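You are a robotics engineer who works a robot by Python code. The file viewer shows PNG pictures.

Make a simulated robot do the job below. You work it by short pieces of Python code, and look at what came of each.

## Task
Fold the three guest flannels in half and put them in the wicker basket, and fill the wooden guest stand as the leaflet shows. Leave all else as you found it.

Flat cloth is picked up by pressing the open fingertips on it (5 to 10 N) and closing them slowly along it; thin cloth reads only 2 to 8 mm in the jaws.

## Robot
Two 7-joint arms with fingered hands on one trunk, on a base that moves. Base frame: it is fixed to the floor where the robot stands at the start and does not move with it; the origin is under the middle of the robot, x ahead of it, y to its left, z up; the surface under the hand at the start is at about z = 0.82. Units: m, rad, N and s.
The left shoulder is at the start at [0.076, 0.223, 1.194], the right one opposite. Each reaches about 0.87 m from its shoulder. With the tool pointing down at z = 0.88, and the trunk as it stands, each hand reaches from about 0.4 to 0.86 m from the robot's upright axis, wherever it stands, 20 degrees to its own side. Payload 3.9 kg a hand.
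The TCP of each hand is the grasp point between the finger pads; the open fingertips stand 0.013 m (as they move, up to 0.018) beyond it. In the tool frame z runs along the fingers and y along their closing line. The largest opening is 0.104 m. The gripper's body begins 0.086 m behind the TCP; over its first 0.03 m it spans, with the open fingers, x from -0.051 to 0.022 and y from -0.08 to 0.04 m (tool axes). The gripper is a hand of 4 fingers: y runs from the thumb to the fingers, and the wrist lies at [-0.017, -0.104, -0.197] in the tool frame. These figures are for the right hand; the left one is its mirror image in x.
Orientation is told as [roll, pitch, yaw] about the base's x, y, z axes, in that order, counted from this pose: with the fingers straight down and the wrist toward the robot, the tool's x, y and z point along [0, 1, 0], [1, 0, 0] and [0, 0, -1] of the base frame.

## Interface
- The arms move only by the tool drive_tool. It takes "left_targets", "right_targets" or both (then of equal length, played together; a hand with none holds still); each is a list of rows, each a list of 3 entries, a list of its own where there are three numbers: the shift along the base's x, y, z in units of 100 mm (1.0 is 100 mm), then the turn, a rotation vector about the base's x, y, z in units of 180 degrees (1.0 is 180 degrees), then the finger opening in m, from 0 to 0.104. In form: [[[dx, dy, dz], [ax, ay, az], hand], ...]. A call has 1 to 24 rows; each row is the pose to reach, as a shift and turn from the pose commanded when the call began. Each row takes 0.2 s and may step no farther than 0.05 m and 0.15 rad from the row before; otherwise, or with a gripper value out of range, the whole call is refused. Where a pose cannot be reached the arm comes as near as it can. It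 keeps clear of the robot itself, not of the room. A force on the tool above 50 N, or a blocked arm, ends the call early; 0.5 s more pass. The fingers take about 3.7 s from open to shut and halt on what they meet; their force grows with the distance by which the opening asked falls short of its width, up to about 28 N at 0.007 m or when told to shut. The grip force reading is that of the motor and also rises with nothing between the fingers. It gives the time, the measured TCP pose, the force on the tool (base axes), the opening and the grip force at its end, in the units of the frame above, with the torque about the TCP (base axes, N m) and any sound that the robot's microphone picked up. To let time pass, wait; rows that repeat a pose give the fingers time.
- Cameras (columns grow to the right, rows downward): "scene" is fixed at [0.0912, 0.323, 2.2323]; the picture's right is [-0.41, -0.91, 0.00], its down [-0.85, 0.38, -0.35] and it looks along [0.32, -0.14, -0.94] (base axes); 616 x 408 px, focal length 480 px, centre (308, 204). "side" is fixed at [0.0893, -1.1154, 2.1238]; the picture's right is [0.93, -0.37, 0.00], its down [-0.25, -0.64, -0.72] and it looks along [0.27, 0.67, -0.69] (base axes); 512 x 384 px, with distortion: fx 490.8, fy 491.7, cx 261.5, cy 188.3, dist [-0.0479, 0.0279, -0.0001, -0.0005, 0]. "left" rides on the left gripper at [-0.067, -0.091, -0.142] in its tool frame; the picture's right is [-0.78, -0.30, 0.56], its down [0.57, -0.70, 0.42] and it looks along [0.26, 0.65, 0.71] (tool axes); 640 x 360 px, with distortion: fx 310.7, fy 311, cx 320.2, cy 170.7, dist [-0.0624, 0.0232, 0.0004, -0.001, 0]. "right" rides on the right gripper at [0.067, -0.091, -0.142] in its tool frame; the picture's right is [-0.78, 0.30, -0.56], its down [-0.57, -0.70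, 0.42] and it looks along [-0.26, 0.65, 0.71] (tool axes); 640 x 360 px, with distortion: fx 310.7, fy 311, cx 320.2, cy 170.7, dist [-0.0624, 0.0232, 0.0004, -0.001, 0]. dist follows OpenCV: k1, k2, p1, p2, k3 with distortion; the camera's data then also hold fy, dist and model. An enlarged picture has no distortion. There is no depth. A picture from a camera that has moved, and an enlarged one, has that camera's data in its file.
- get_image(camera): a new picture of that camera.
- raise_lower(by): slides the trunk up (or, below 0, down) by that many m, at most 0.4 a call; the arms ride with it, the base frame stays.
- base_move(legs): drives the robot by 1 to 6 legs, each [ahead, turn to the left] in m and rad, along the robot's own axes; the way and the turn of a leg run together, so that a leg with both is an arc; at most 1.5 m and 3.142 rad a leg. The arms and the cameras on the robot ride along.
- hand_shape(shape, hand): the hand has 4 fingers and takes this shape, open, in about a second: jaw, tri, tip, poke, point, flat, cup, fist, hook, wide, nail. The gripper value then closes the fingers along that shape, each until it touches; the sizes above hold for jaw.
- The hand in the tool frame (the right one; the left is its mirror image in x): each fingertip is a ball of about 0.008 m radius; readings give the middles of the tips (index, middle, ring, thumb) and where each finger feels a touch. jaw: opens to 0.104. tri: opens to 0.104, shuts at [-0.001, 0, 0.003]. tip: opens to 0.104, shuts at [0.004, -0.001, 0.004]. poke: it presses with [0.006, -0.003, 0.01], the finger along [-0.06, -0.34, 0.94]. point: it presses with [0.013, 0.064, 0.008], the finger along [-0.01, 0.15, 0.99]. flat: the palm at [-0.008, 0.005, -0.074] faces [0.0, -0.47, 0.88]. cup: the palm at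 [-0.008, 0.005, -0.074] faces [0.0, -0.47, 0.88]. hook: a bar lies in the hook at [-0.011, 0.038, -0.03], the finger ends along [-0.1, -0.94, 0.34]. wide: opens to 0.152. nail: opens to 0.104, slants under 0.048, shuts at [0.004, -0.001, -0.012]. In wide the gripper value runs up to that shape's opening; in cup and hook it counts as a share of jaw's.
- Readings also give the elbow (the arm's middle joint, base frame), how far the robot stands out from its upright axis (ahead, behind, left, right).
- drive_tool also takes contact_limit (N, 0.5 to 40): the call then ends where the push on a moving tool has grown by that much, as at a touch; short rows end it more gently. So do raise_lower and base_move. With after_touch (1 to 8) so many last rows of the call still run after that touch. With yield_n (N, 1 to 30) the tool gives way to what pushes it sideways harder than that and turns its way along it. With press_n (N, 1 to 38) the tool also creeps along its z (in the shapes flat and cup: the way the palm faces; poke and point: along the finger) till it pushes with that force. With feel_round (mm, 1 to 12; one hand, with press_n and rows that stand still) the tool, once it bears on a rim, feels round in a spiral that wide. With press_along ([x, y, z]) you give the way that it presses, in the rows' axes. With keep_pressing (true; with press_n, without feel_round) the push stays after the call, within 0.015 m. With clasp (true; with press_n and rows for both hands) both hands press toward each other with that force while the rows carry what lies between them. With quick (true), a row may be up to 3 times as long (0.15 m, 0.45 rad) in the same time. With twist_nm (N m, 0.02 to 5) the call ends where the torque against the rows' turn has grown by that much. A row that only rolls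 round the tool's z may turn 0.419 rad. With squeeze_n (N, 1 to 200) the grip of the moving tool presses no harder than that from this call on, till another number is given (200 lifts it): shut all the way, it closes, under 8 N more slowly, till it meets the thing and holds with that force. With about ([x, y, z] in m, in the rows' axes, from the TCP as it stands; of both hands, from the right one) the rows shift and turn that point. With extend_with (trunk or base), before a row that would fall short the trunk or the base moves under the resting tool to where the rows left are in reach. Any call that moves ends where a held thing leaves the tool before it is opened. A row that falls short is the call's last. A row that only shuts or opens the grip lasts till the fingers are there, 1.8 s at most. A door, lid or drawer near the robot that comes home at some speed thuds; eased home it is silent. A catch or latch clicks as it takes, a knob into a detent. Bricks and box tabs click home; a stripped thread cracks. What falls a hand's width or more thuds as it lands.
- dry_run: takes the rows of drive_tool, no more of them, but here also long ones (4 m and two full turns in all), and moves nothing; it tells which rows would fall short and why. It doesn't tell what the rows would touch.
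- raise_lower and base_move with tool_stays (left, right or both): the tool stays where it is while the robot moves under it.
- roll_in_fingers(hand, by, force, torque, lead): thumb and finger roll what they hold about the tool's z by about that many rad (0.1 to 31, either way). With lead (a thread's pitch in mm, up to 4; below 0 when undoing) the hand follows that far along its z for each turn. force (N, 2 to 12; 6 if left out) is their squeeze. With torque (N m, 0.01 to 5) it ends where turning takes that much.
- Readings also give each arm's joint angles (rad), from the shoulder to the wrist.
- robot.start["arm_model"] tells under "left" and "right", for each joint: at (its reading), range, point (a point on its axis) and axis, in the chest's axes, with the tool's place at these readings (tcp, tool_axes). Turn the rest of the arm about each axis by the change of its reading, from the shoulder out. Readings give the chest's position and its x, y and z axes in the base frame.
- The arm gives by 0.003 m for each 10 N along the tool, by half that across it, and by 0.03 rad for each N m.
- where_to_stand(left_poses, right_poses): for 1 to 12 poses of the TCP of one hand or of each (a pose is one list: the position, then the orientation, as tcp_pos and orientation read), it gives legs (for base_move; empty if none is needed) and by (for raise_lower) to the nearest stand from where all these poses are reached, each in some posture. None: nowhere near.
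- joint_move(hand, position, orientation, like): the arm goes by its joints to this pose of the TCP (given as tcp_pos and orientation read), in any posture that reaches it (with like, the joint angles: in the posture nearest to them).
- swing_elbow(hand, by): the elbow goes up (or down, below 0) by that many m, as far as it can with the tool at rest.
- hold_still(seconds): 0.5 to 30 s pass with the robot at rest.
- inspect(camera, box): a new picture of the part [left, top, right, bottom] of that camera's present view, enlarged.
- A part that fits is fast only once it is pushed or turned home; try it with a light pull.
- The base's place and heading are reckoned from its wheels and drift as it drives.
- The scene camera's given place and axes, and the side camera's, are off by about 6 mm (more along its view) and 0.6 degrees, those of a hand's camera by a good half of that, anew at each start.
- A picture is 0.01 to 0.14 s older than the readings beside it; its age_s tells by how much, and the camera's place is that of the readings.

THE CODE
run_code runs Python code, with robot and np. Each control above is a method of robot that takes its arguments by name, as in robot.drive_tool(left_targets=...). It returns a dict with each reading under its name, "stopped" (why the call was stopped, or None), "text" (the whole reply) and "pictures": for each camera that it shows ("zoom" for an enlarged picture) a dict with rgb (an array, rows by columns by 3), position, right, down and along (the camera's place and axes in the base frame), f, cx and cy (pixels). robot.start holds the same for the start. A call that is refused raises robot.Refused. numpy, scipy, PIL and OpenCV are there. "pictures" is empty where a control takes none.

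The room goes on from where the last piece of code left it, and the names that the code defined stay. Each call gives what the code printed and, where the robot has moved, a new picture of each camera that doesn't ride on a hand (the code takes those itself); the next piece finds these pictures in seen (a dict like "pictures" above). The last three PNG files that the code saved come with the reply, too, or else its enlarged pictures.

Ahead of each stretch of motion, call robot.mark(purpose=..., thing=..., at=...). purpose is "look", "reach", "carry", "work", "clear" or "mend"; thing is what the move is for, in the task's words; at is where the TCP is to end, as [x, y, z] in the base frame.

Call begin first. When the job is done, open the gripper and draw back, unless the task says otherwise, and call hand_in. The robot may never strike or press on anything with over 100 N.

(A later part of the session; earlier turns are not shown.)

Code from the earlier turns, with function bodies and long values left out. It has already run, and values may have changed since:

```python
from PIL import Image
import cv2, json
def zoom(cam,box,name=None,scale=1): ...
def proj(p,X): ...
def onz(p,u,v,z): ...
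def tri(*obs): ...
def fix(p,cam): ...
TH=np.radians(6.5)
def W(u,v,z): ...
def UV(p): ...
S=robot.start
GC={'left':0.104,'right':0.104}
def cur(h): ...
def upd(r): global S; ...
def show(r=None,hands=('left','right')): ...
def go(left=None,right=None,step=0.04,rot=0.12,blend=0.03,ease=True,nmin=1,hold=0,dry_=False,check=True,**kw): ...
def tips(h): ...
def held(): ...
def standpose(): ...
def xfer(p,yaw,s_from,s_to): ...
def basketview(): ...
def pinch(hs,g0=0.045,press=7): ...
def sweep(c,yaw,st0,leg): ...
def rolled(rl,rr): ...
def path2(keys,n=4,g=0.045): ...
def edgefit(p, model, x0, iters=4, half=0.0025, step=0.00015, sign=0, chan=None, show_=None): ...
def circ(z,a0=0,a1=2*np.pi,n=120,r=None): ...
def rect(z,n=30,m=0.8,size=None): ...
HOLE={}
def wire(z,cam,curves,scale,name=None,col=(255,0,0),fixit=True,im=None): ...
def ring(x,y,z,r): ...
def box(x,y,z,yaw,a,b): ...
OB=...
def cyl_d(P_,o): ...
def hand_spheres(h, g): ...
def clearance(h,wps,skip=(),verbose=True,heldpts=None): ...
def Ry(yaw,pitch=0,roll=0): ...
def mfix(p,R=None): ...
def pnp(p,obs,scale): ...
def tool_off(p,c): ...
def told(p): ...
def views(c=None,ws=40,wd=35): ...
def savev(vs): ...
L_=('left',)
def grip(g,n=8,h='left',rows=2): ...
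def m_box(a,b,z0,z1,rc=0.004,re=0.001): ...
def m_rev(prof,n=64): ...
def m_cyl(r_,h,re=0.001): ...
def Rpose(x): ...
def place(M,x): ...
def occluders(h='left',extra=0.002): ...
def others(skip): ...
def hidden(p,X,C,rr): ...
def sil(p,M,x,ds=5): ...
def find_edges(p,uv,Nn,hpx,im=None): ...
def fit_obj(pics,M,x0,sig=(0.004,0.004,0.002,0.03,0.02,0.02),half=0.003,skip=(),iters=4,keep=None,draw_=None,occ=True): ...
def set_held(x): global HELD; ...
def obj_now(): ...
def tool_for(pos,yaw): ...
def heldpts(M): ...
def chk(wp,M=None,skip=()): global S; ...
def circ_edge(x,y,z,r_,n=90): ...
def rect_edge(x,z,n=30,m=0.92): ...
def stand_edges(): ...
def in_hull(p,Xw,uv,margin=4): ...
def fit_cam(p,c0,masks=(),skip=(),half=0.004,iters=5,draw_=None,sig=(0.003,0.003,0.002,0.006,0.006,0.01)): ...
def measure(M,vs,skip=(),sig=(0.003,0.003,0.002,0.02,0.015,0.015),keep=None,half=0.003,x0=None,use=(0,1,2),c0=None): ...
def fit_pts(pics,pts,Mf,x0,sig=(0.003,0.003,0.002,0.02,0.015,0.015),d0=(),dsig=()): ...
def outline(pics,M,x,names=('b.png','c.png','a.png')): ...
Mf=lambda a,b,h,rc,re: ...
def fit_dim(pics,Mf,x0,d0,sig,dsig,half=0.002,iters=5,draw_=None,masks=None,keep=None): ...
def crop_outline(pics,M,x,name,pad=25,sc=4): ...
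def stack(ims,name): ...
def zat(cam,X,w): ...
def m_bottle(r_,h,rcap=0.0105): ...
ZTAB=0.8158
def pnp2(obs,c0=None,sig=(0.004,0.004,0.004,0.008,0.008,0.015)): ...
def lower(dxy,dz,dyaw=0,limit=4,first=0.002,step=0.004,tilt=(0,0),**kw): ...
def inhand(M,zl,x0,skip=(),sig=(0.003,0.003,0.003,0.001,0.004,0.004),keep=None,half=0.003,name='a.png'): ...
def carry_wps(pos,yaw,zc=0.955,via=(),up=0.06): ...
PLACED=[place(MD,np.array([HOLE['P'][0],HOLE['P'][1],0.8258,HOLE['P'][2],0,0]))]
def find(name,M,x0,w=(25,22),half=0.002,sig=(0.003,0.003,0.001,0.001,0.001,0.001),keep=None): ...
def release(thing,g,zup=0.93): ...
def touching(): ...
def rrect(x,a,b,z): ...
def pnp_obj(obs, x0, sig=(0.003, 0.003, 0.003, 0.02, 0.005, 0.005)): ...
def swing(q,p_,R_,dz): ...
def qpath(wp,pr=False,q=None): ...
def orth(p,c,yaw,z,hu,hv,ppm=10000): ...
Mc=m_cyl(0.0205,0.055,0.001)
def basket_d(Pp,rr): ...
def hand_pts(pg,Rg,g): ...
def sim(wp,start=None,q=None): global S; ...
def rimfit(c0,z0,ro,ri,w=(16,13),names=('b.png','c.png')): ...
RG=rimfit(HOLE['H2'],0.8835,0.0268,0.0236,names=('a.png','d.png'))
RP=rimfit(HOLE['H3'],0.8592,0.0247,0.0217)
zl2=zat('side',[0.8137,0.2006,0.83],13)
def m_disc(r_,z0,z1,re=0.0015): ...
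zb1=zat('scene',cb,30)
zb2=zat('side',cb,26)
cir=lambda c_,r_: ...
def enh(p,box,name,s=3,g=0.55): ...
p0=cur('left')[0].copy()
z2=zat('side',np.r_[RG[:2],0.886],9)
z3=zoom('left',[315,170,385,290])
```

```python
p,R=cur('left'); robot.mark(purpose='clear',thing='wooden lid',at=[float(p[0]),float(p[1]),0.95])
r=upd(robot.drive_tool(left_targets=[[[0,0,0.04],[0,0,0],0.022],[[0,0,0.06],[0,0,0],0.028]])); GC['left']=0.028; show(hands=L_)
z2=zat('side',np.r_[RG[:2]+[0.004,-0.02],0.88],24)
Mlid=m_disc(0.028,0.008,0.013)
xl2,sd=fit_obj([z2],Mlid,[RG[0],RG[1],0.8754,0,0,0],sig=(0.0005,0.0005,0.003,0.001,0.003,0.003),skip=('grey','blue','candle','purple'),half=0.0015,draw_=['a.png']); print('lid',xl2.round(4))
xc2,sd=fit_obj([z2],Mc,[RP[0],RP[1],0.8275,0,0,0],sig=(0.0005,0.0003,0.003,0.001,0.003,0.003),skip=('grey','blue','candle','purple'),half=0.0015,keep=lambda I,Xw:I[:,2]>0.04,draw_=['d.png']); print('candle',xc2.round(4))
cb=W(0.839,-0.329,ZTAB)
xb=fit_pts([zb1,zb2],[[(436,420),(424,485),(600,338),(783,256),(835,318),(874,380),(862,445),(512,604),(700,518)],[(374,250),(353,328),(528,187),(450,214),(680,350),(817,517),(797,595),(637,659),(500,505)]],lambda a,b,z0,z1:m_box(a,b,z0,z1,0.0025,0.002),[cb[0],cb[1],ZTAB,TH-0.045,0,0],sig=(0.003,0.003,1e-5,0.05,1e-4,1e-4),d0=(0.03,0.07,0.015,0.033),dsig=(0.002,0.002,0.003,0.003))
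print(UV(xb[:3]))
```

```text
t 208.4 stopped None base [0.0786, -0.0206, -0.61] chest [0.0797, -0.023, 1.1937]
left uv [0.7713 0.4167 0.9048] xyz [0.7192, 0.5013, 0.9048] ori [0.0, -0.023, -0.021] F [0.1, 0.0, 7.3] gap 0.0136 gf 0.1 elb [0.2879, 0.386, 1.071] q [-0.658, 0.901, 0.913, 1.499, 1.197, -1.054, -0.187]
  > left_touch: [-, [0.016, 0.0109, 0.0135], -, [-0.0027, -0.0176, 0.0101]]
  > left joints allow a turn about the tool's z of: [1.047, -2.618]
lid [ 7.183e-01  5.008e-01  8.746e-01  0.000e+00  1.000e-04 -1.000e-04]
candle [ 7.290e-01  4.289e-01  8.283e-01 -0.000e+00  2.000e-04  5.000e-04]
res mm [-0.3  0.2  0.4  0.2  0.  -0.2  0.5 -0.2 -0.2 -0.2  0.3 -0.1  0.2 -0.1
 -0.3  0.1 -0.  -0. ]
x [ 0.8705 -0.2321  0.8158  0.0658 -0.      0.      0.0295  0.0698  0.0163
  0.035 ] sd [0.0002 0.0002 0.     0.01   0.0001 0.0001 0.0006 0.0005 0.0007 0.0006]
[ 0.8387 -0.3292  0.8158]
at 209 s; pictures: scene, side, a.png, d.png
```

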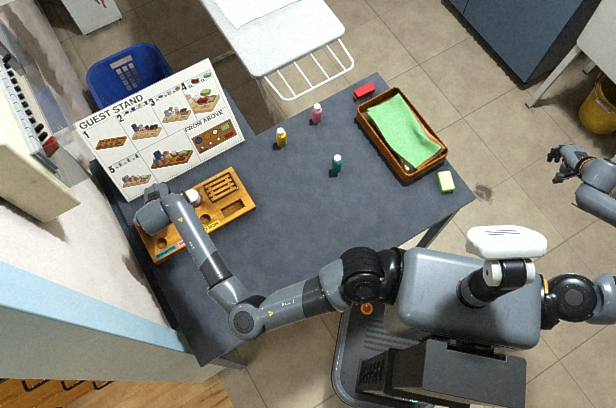

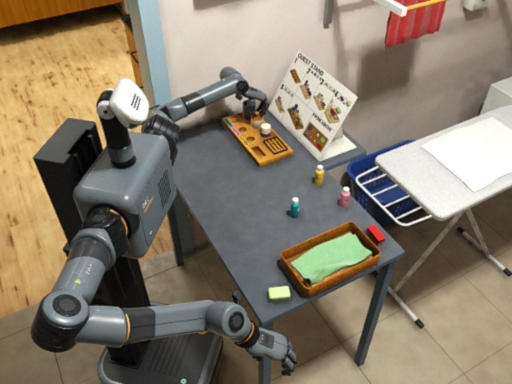

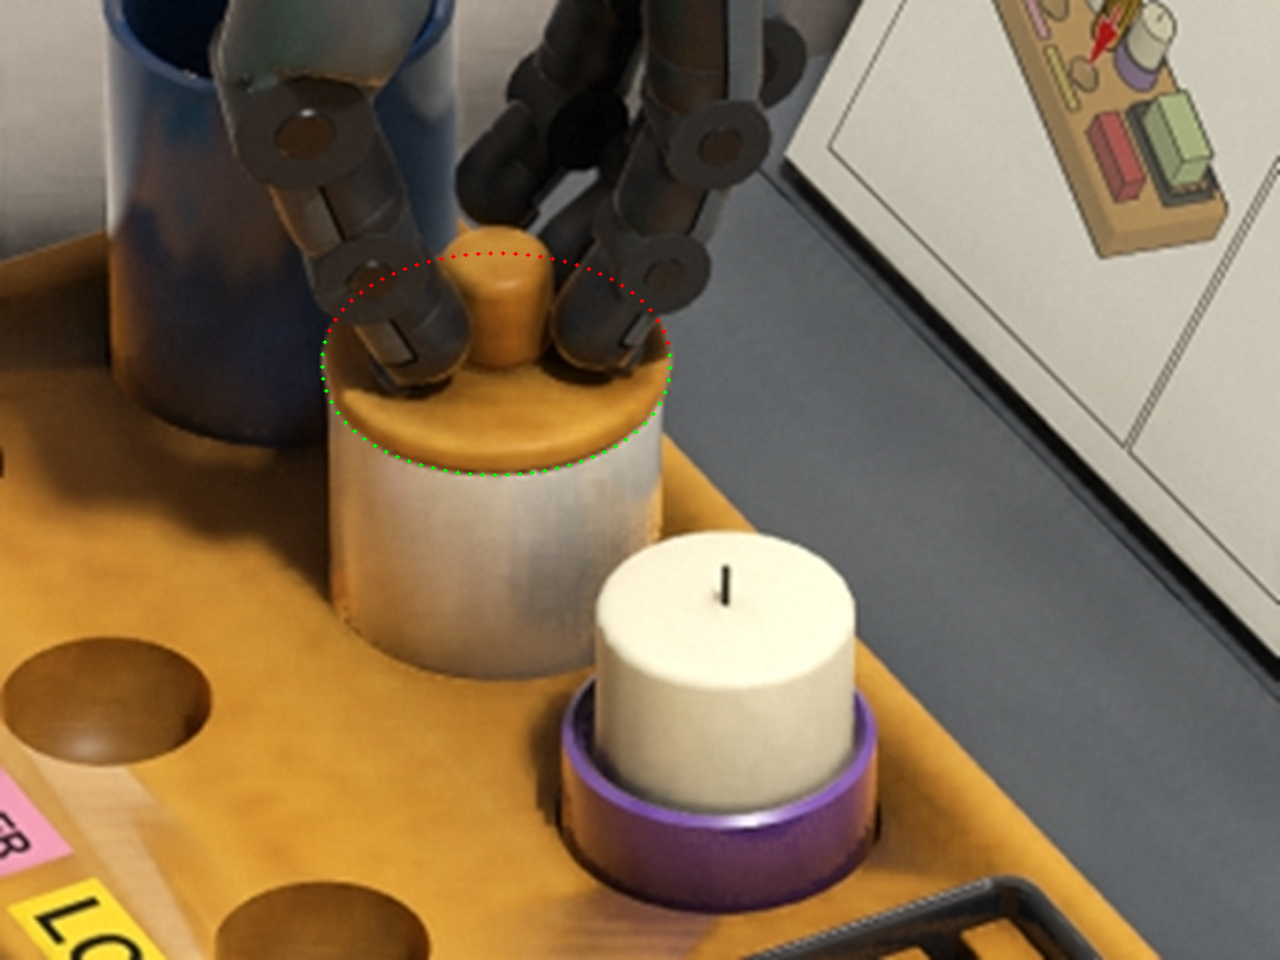

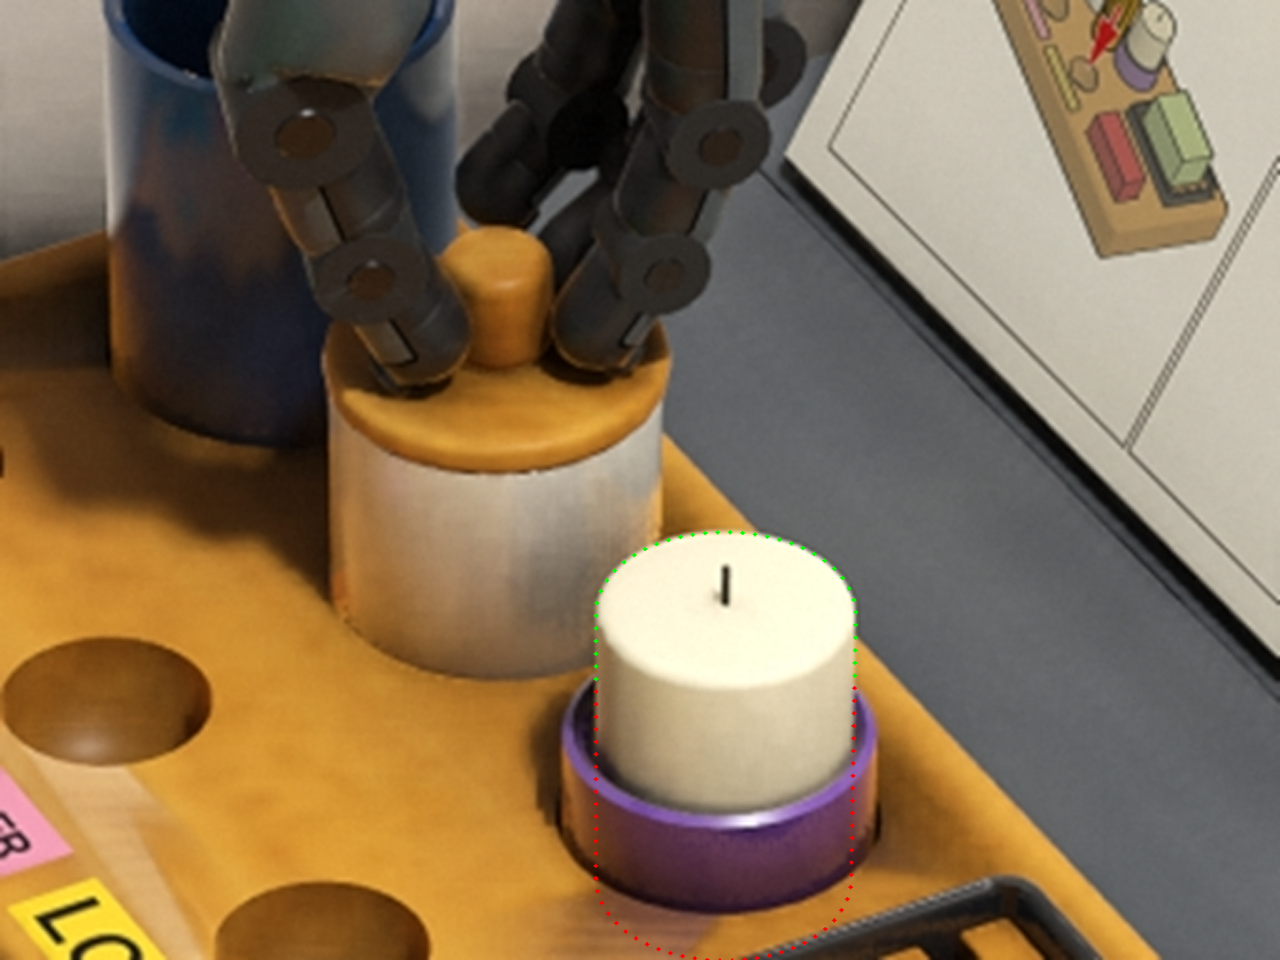

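```python
XBr=np.array([0.8705,-0.2321,ZTAB,0.066,0,0]); MBt=m_box(0.0297,0.0698,0.0163,0.035,0.0025,0.002); MBr=np.vstack([MBt,m_box(0.026,0.066,0,0.0165,0.002,0.001)])
OB['grey'][3]=0.907; PLACED.append(place(Mlid,np.r_[RG[:2],0.8754,0,0,0]))
for px in ((700,649),(900,540),(1100,432)): print('rim outer',UV(onz(zb1,px[0]/2,px[1]/2,0.868)))
for px in ((200,305),(400,510),(600,722)): print('rim outer side',UV(onz(zb2,px[0]/2.5,px[1]/2.5,0.868)))
yaw=0.066; Rg=Ry(yaw,-0.025); OFFB=W(-0.001,-0.0025,-0.003); pg=np.array([XBr[0]+0.001,XBr[1],0.8475])-OFFB; p,R=cur('left')
ph=pg+[0,0,0.04]
wp=[(p+[0,0,0.05],R,0.03),(np.array([0.75,0.38,0.955]),Ry(0),0.04),(np.array([0.84,-0.12,0.95]),Ry(0.05),0.04),(ph+[0,0.005,0.035],Rg,0.04),(ph,Rg,0.04)]
res=chk(wp,skip=('grey',)); print([np.round(a,2) for a in sim(wp+[(pg,Rg,0.04)])]); go(left=wp+[(pg,Rg,0.04)],dry_=True)
q=sim(wp+[(pg,Rg,0.04)])[0]
pp=told([HOLE['p'][0],HOLE['p'][1],0.8495+0.032]); Rp=Ry(0.128,-0.025)
wb=[(pg+[0,0,0.075],Rg),(np.array([0.82,-0.12,0.965]),Ry(0.05)),(np.array([0.70,0.22,0.95]),Ry(0.1)),(pp+[0,0,0.035],Rp),(pp,Rp)]
print([np.round(a,2) for a in sim(wb,(pg,Rg),q)])
```

```text
rim outer [ 0.7863 -0.3017  0.868 ]
rim outer [ 0.7869 -0.3407  0.868 ]
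rim outer [ 0.7875 -0.38    0.868 ]
rim outer side [ 0.7866 -0.3034  0.868 ]
rim outer side [ 0.7882 -0.3467  0.868 ]
rim outer side [ 0.7891 -0.3896  0.868 ]
left {'hand-blue': 0.017, 'ikerr': 0.0} elbow [0.529 0.039 1.074] q [ 0.95  0.53 -0.76  0.97  0.37 -1.27  1.24]
[array([ 0.94,  0.51, -0.81,  0.9 ,  0.36, -1.18,  1.27]), array([0.52, 0.03, 1.07]), np.float64(0.46), np.float64(1.09), np.float64(0.0), np.float64(9.18)]
N 24 every row is in reach 
[array([-0.89,  0.69,  0.65,  2.18,  0.66, -1.01,  0.59]), array([0.2 , 0.38, 1.06]), np.float64(0.24), np.float64(1.09), np.float64(0.0), np.float64(8.16)]
at 209 s; pictures: scene, side
```

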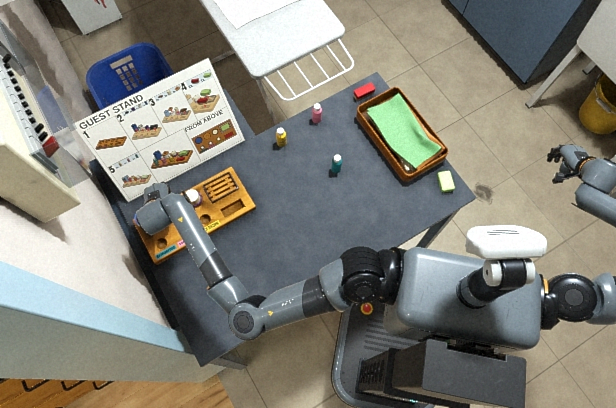

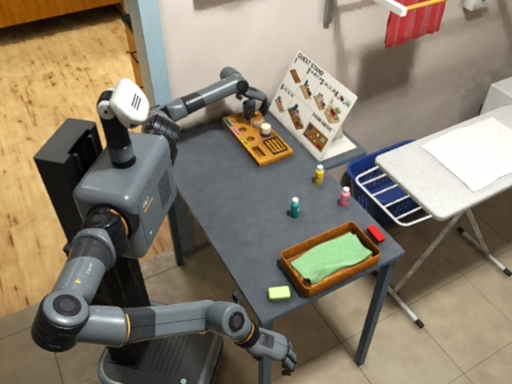

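```python
ph=pg+[0,0,0.042]
wp=[(p+[0,0,0.055],R,0.03),(np.array([0.75,0.38,0.96]),Ry(0),0.04),(np.array([0.84,-0.12,0.955]),Ry(0.05),0.04),(ph+[0,0.005,0.035],Rg,0.04),(ph,Rg,0.04)]
robot.mark(purpose='reach',thing='red nail brush',at=[float(a) for a in pg])
r=go(left=wp,step=0.04,blend=0.02); show(hands=L_); print(UV(pg))
vs=views(np.r_[XBr[:2],0.86],ws=32,wd=28); savev(vs)
xh=inhand(MBt,vs[2],XBr,sig=(0.003,0.003,0.003,0.01,0.004,0.004))
```

```text
t 209.9 stopped stopped in row 2 (left hand): the held thing left the tool; the commanded pose is now the measured one base [0.0786, -0.0206, -0.61] chest [0.0815, -0.0214, 1.1936]
left uv [0.7725 0.4155 0.9357] xyz [0.7205, 0.5003, 0.9357] ori [-0.003, -0.021, -0.018] F [0.3, 0.1, -0.4] gap 0.0303 gf 0.0 elb [0.2868, 0.391, 1.0811] q [-0.682, 0.927, 0.969, 1.538, 1.211, -1.114, -0.152]
  > left joints allow a turn about the tool's z of: [1.047, -2.094]
  > stopped in row 2 (left hand): the held thing left the tool; the commanded pose is now the measured one
[ 0.8406 -0.3268  0.8505]
x [ 0.8705 -0.2321  0.8158  0.066   0.      0.    ] minus x0 uv [0. 0. 0.] sd [0.003 0.003 0.003 0.01  0.004 0.004] in tool [-0.726   0.1619  0.123 ]
at 210 s; pictures: scene, side, b.png, c.png, a.png
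```

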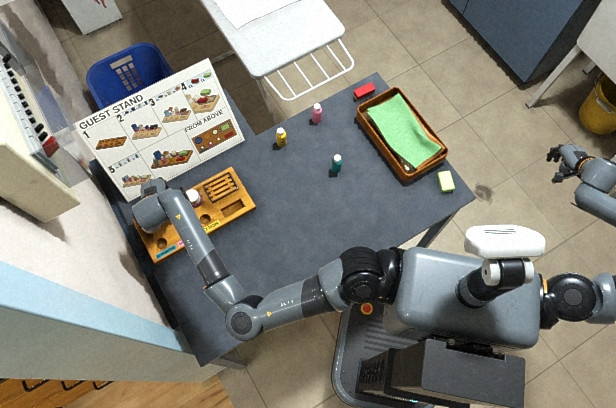

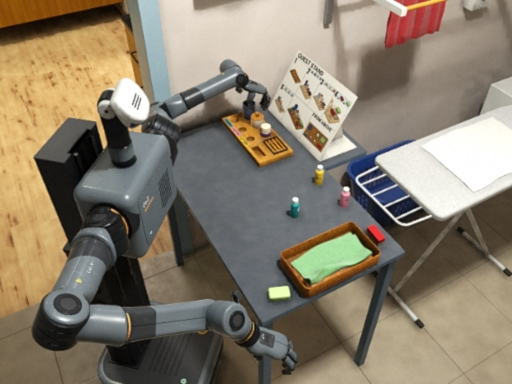

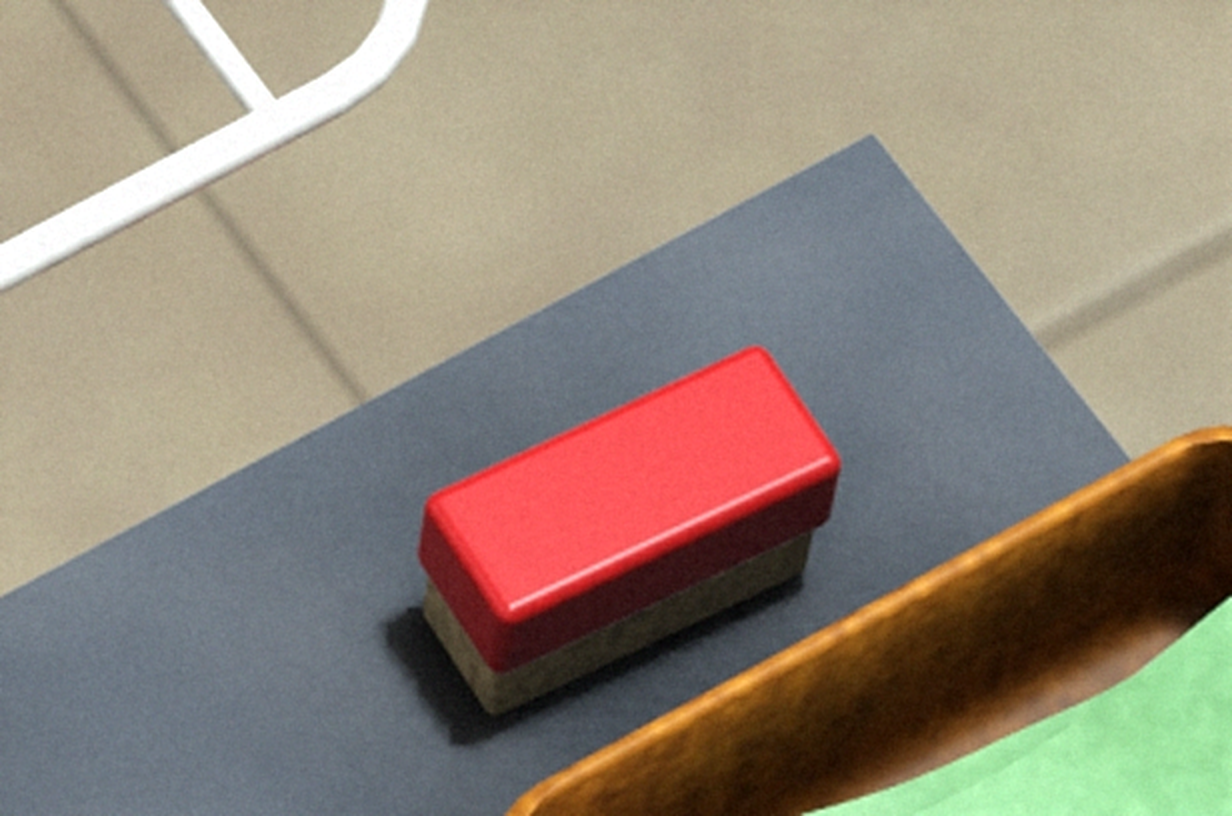

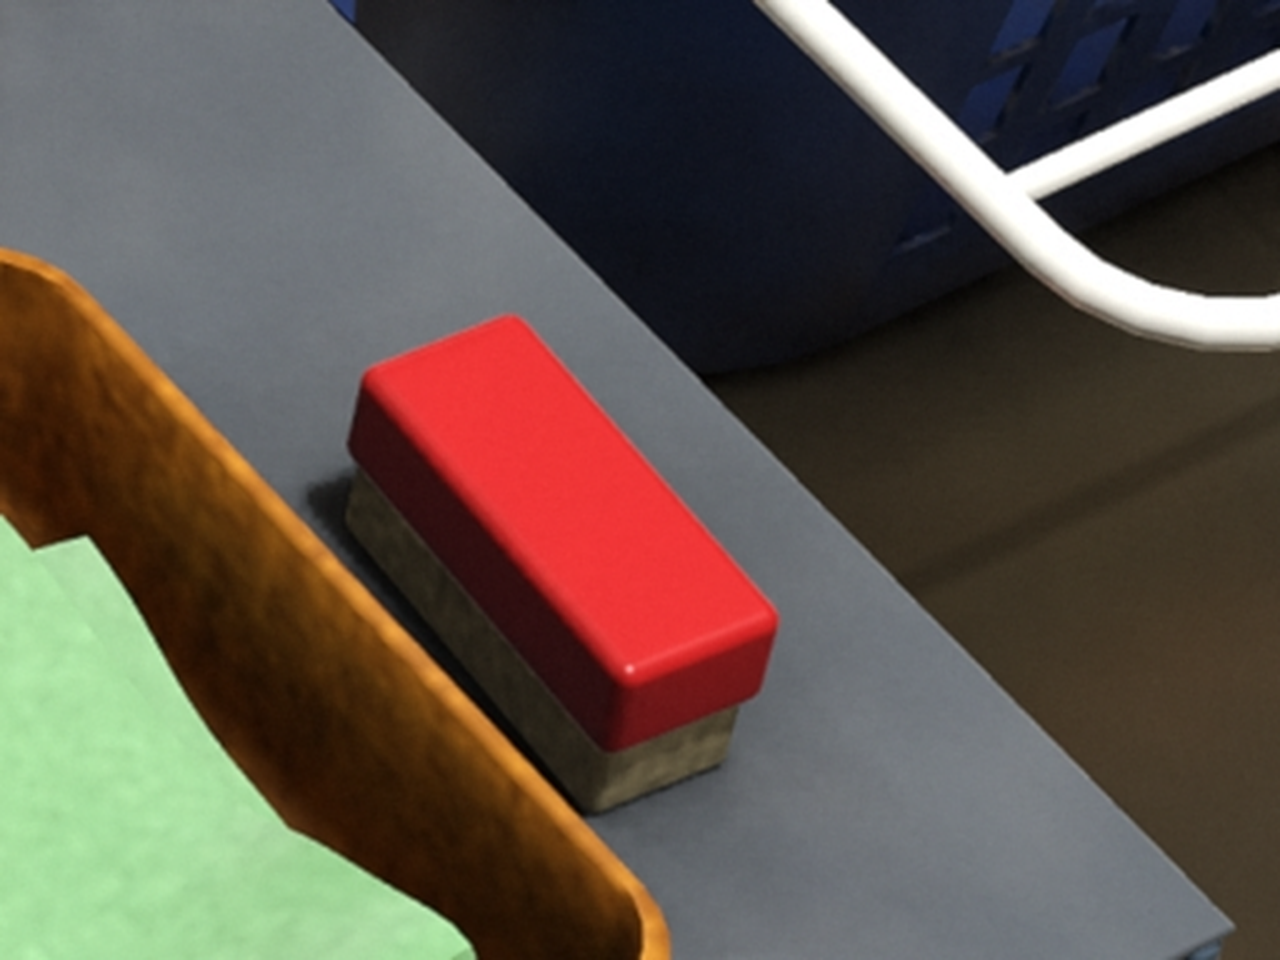

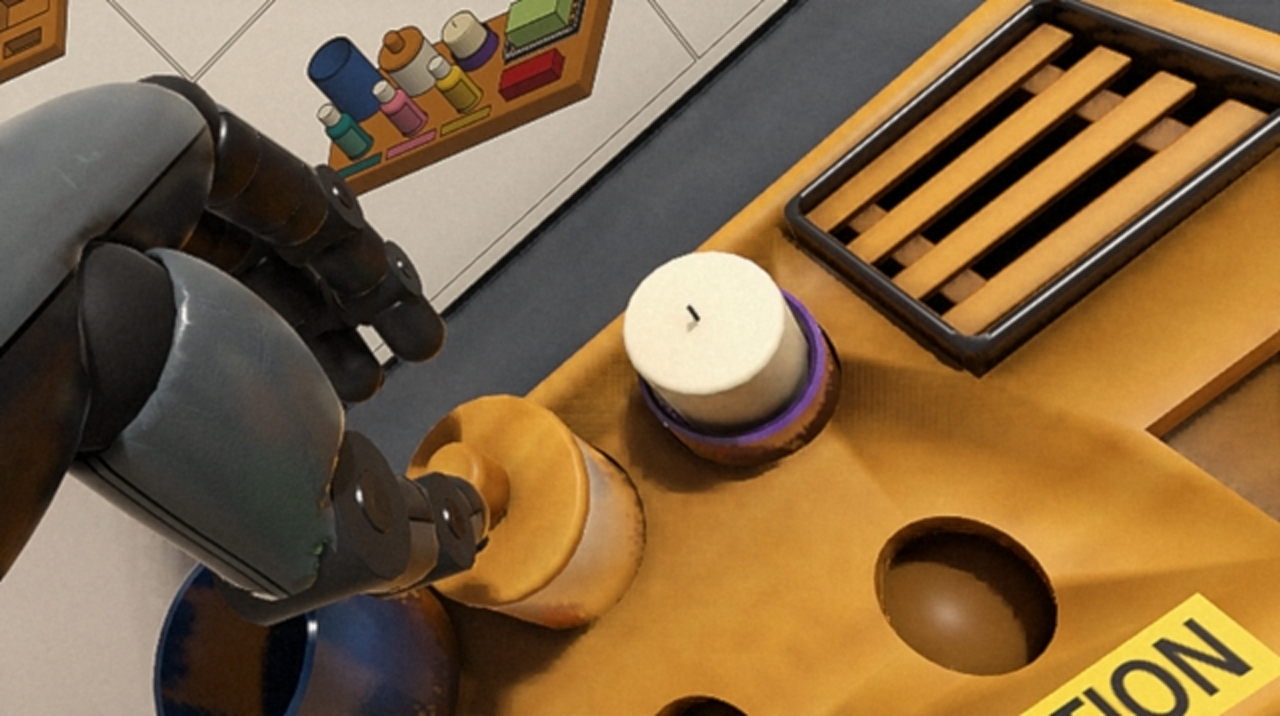

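```python
p,R=cur('left'); ph=pg+[0,0,0.036]
wp=[(p+[0.003,-0.01,0.018],R,0.034),(np.array([0.75,0.38,0.958]),Ry(0),0.04),(np.array([0.84,-0.12,0.95]),Ry(0.05),0.04),(ph+[0,0.005,0.035],Rg,0.04),(ph,Rg,0.04)]
res=chk(wp); assert min(v for k,v in res.items() if k!='ikerr')>0.005
r=go(left=wp,step=0.04,blend=0.02); show(hands=L_); print(UV(pg))
vs=views(np.r_[XBr[:2],0.86],ws=32,wd=28); savev(vs)
xh=inhand(MBt,vs[2],XBr,sig=(0.003,0.003,0.003,0.01,0.004,0.004))
```

```text
left {'hand-grey': 0.026, 'ikerr': 0.0} elbow [0.53  0.039 1.073] q [ 0.95  0.53 -0.77  0.97  0.36 -1.27  1.25]
t 214.6 stopped None base [0.0786, -0.0206, -0.61] chest [0.081, -0.022, 1.194]
left uv [ 0.8403 -0.3275  0.8875] xyz [0.872, -0.2303, 0.8875] ori [0.003, -0.021, 0.063] F [0.2, -0.1, -0.1] gap 0.0394 gf 0.1 elb [0.53, 0.04, 1.0731] q [0.946, 0.531, -0.749, 0.976, 0.36, -1.276, 1.225]
  > left joints allow a turn about the tool's z of: [1.396, -0.524]
[ 0.8406 -0.3268  0.8505]
x [ 8.730e-01 -2.323e-01  8.142e-01  6.210e-02  4.000e-04  1.000e-04] minus x0 uv [ 0.0024 -0.0005 -0.0016] sd [0.0007 0.0004 0.0014 0.0074 0.0039 0.004 ] in tool [0.0008 0.0009 0.0708]
at 215 s; pictures: scene, side, b.png, c.png, a.png
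```

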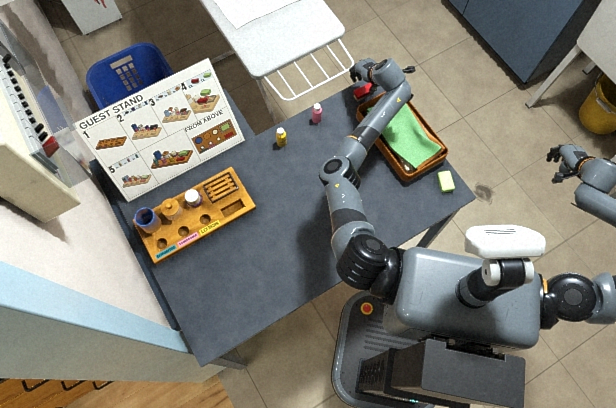

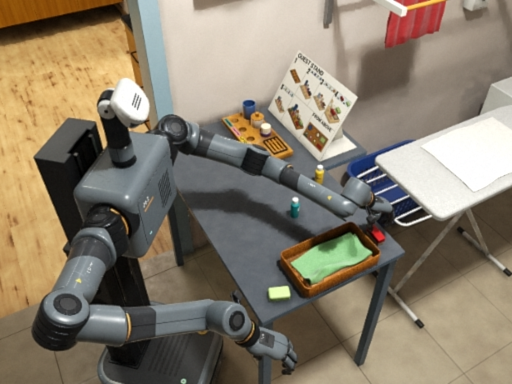

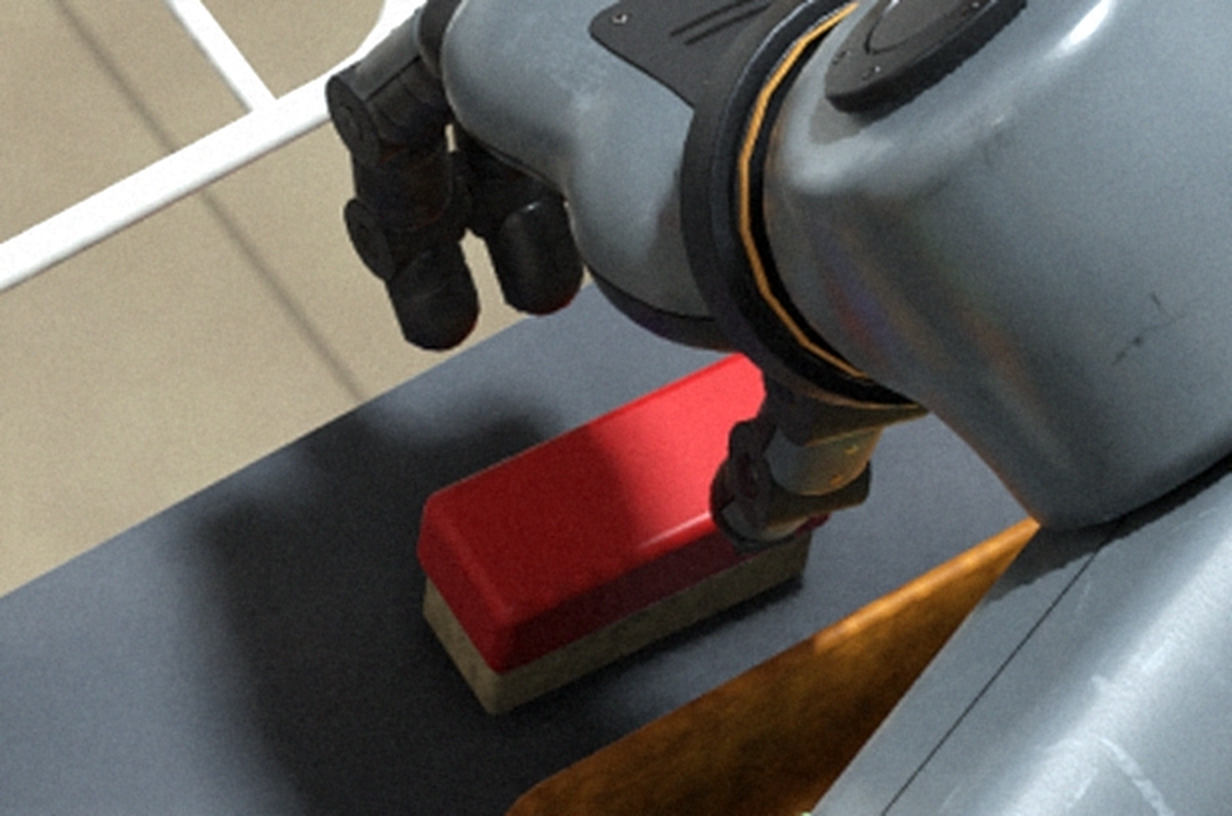

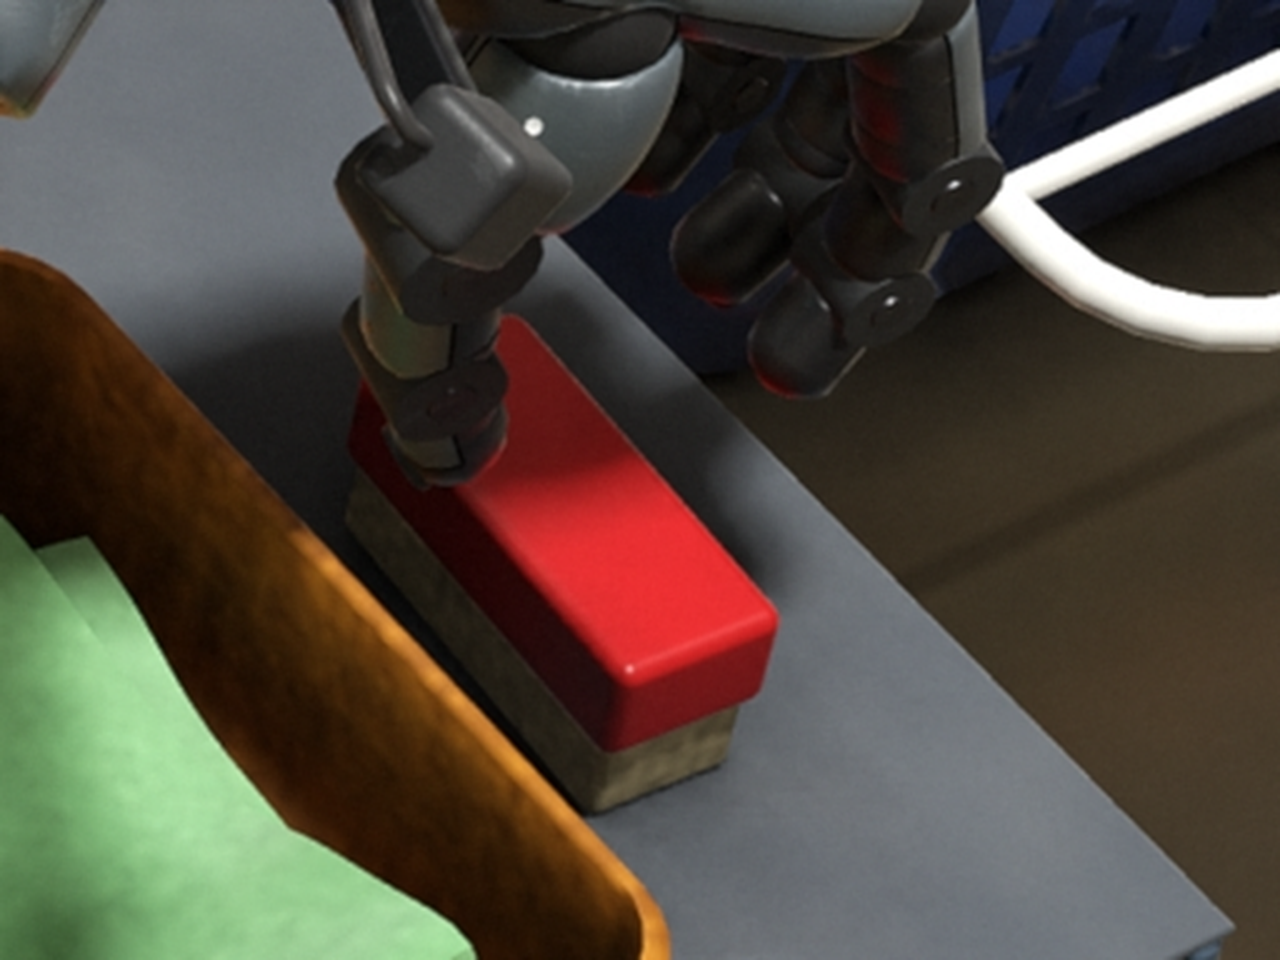

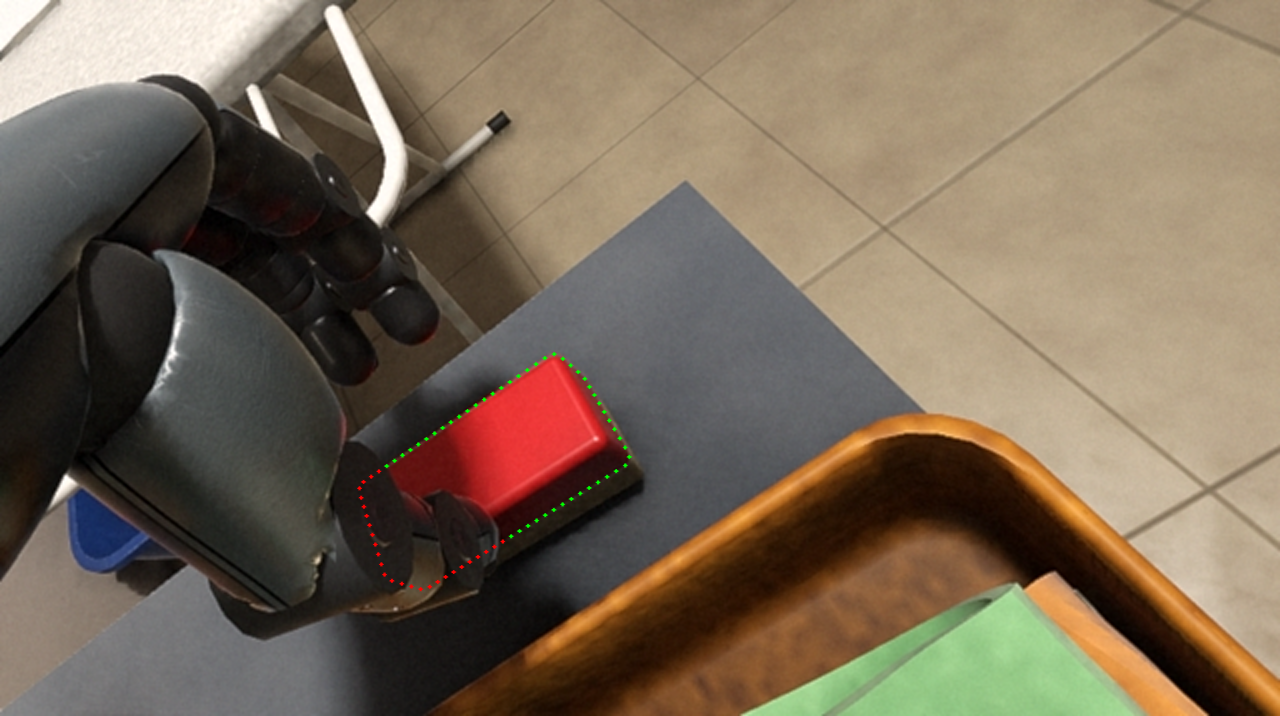

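```python
qs,qd=fix(vs[0],'scene'),fix(vs[1],'side')
X,e=tri((qs,540/2,272/2),(qd,717/2.5,259/2.5)); print(X,e,'true-told uv',UV(X-tips('left')[1]))
T=tips('left')+W(-0.004,-0.0025,-0.001); print(proj(qs,T)*2,proj(qd,T)*2.5)
```

```text
[ 0.89621839 -0.22286612  0.88309818] [0.0005826386263086946, 0.0005826386263088623] true-told uv [-0.004  -0.0048 -0.0016]
[[627.40293218 241.83704073]
 [530.0637505  278.72136956]
 [423.27539057 320.41207309]
 [751.1815424  506.62567524]] [[782.71609486 337.23726374]
 [711.2553974  243.96424826]
 [629.20034409 138.56390735]
 [432.51081493 418.14325989]]
at 215 s; pictures: none, as the robot has not moved
```

```python
p0=cur('left')[0].copy()
r=lower(W(0.0033,0,0)[:2],0.039,limit=3,first=0.008,step=0.008)
print('moved uv',UV(cur('left')[0]-p0))
vs=views(np.r_[XBr[:2],0.85],ws=32,wd=28); savev(vs)
```

```text
went down 0.0399
t 216.7 stopped None base [0.0786, -0.0206, -0.61] chest [0.0808, -0.0222, 1.194]
left uv [ 0.8433 -0.3275  0.8476] xyz [0.875, -0.2299, 0.8476] ori [0.003, -0.021, 0.061] F [-0.1, -0.2, -0.3] gap 0.0394 gf 0.0 elb [0.5221, 0.0289, 1.064] q [0.937, 0.48, -0.778, 0.859, 0.339, -1.175, 1.243]
  > left joints allow a turn about the tool's z of: [1.222, -0.349]
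moved uv [ 0.003   0.0001 -0.0399]
at 217 s; pictures: scene, side, a.png, b.png, c.png
```

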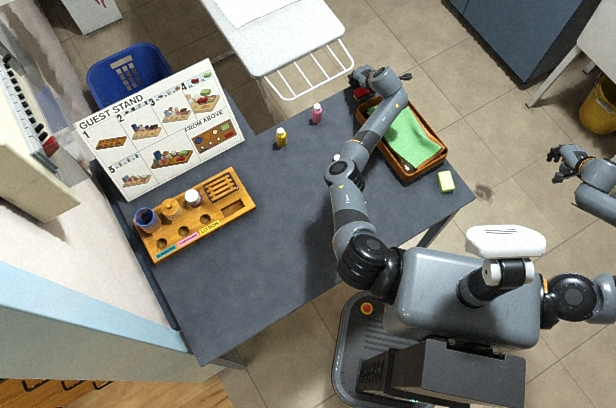

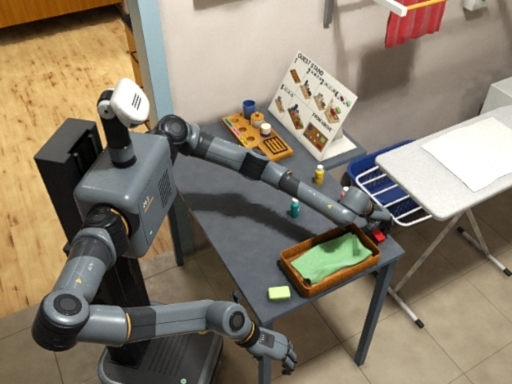

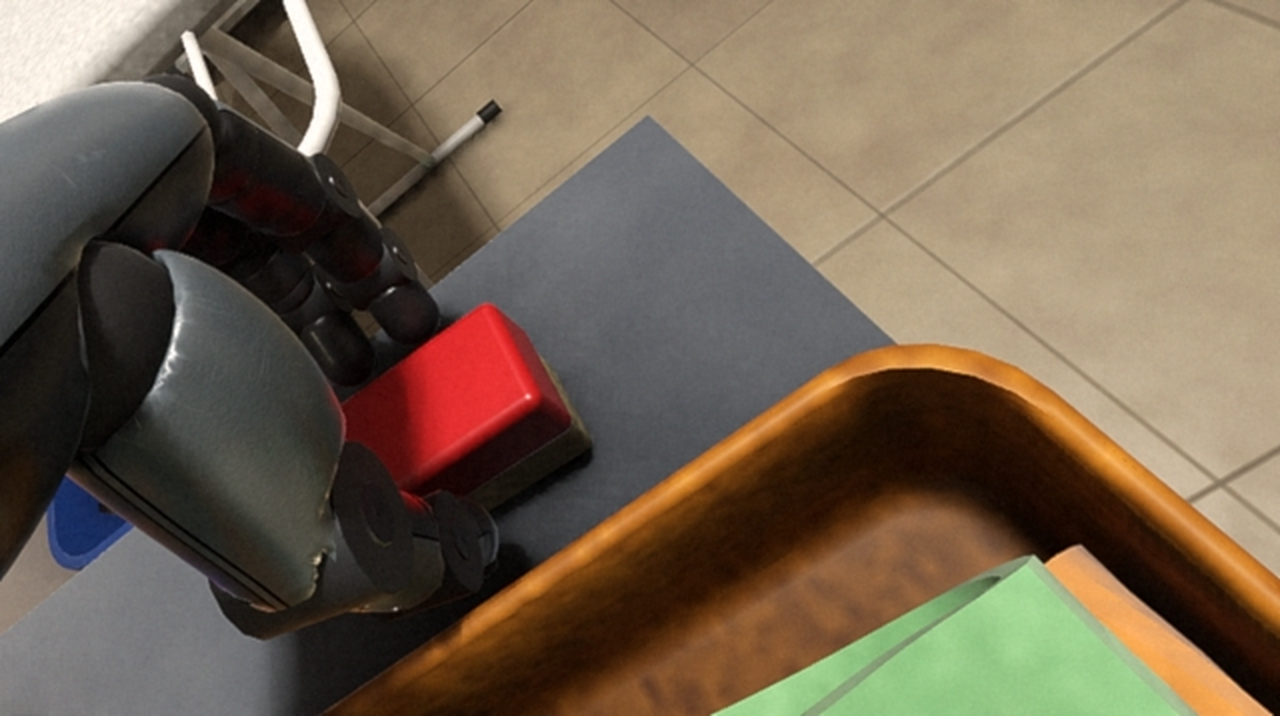

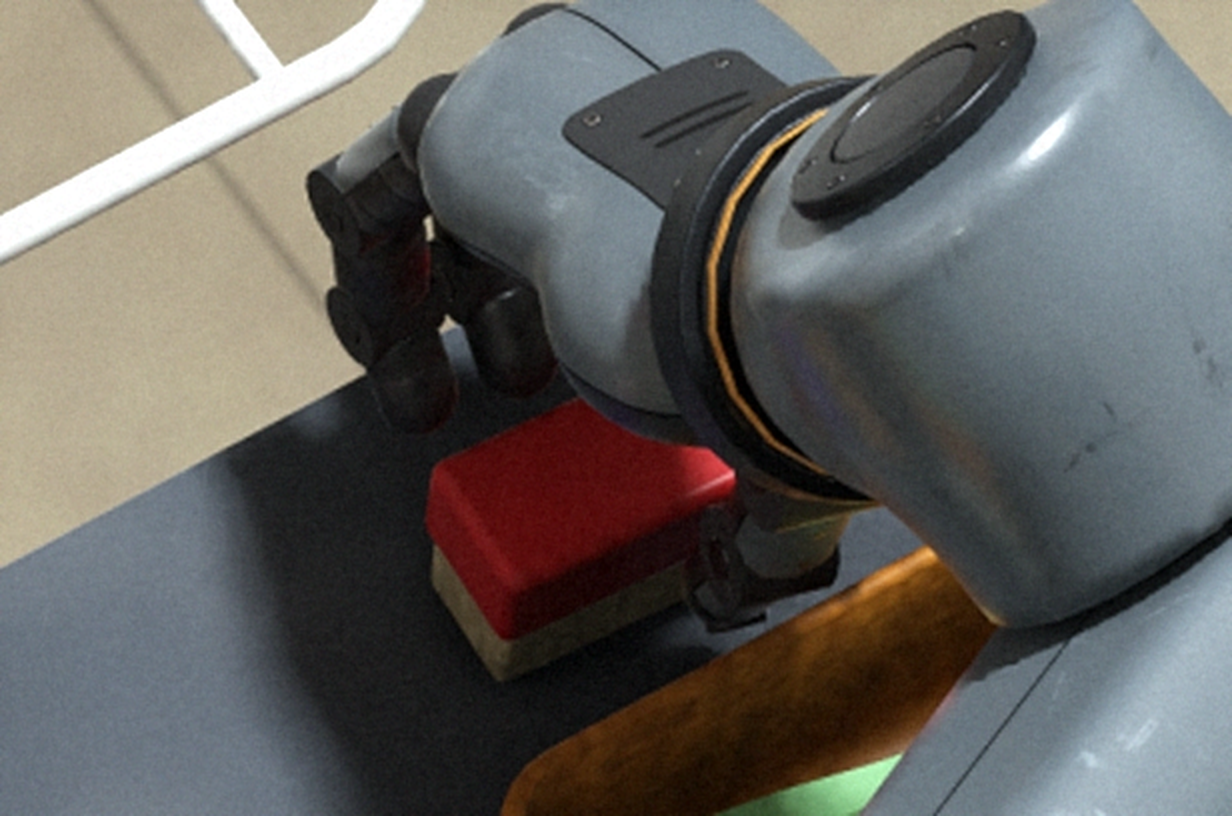

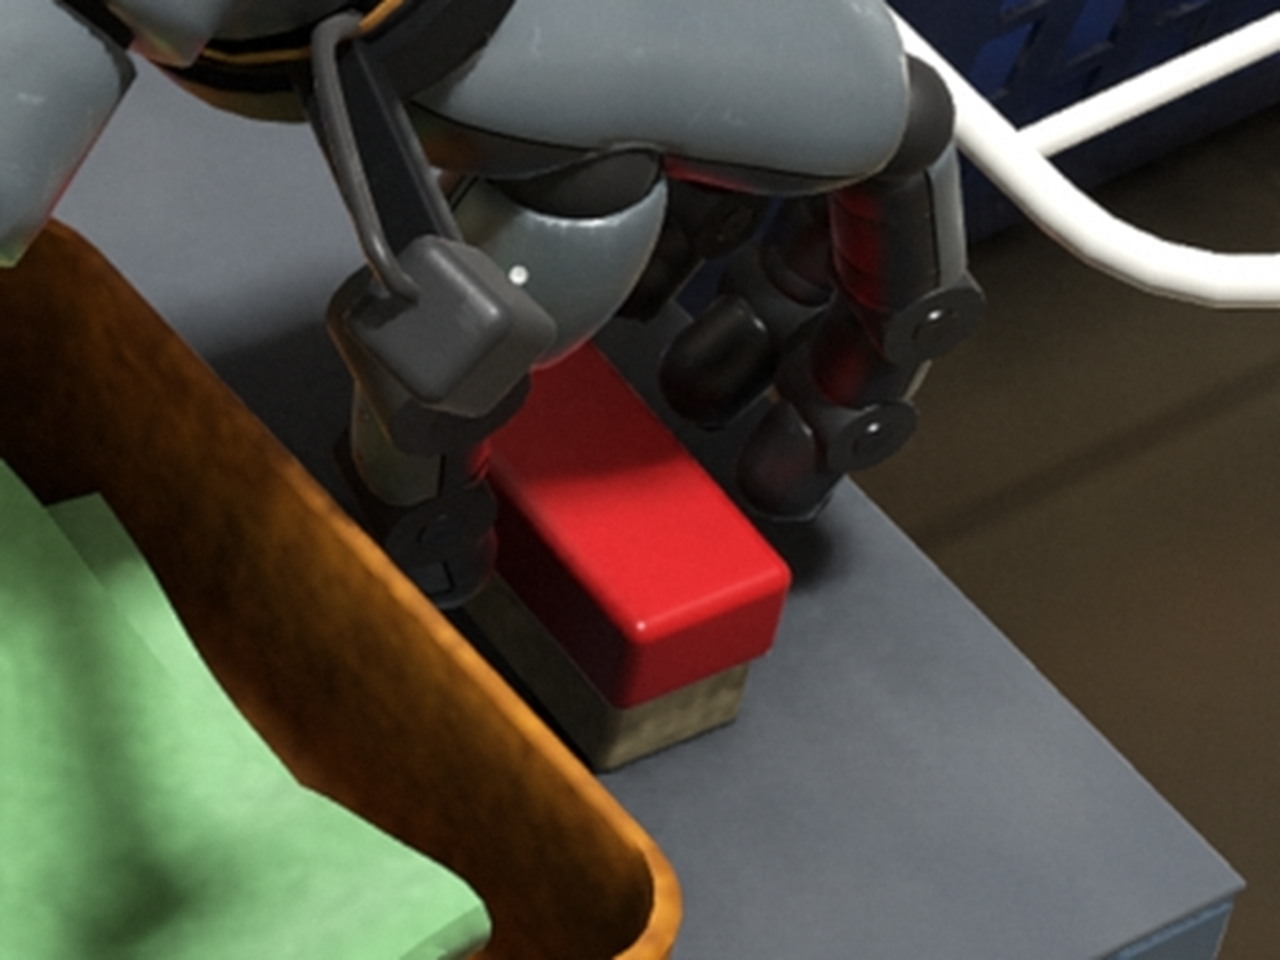

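```python
r=grip(0.018,8); show(hands=L_); print(S['left_fingertips'],touching())
vs=views(np.r_[XBr[:2],0.85],ws=32,wd=28); savev(vs)
xt,sd=fit_obj([fix(vs[0],'scene'),fix(vs[1],'side')],MBt,XBr,sig=(0.002,0.002,0.001,0.04,0.01,0.02),half=0.002,draw_=['b.png','c.png']); print(xt.round(4),sd.round(4))
xh=inhand(MBt,vs[2],xt+np.r_[W(0.0024,-0.0005,-0.0016),0,0,0],sig=(0.002,0.002,0.001,0.01,0.004,0.004),half=0.002)
```

```text
t 218.0 stopped None base [0.0786, -0.0206, -0.61] chest [0.0808, -0.0222, 1.194]
left uv [ 0.8433 -0.3277  0.8478] xyz [0.875, -0.2301, 0.8478] ori [0.003, -0.021, 0.061] F [0.3, 0.0, -0.2] gap 0.0275 gf 8.2 elb [0.5221, 0.0289, 1.064] q [0.937, 0.48, -0.778, 0.859, 0.339, -1.175, 1.243]
  > left_touch: [[-0.0091, 0.0156, 0.004], [0.0117, 0.0149, 0.0027], [0.0315, 0.0143, 0.0], [-0.0009, -0.0154, 0.0024]]
  > left joints allow a turn about the tool's z of: [1.222, -0.349]
[[-0.0089, 0.022, 0.0042], [0.0112, 0.0219, 0.0032], [0.031, 0.0204, 0.0002], [-0.0001, -0.0213, 0.0032]] 4
[ 8.725e-01 -2.319e-01  8.160e-01  1.019e-01 -1.000e-04  6.600e-03] [0.0005 0.0004 0.0003 0.0083 0.0094 0.0173]
x [ 8.740e-01 -2.321e-01  8.143e-01  9.920e-02  2.000e-04  6.500e-03] minus x0 uv [-0.0009  0.0001 -0.0002] sd [0.0007 0.0003 0.0008 0.0086 0.004  0.004 ] in tool [ 0.001  -0.0002  0.031 ]
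at 218 s; pictures: scene, side, b.png, c.png, a.png
```

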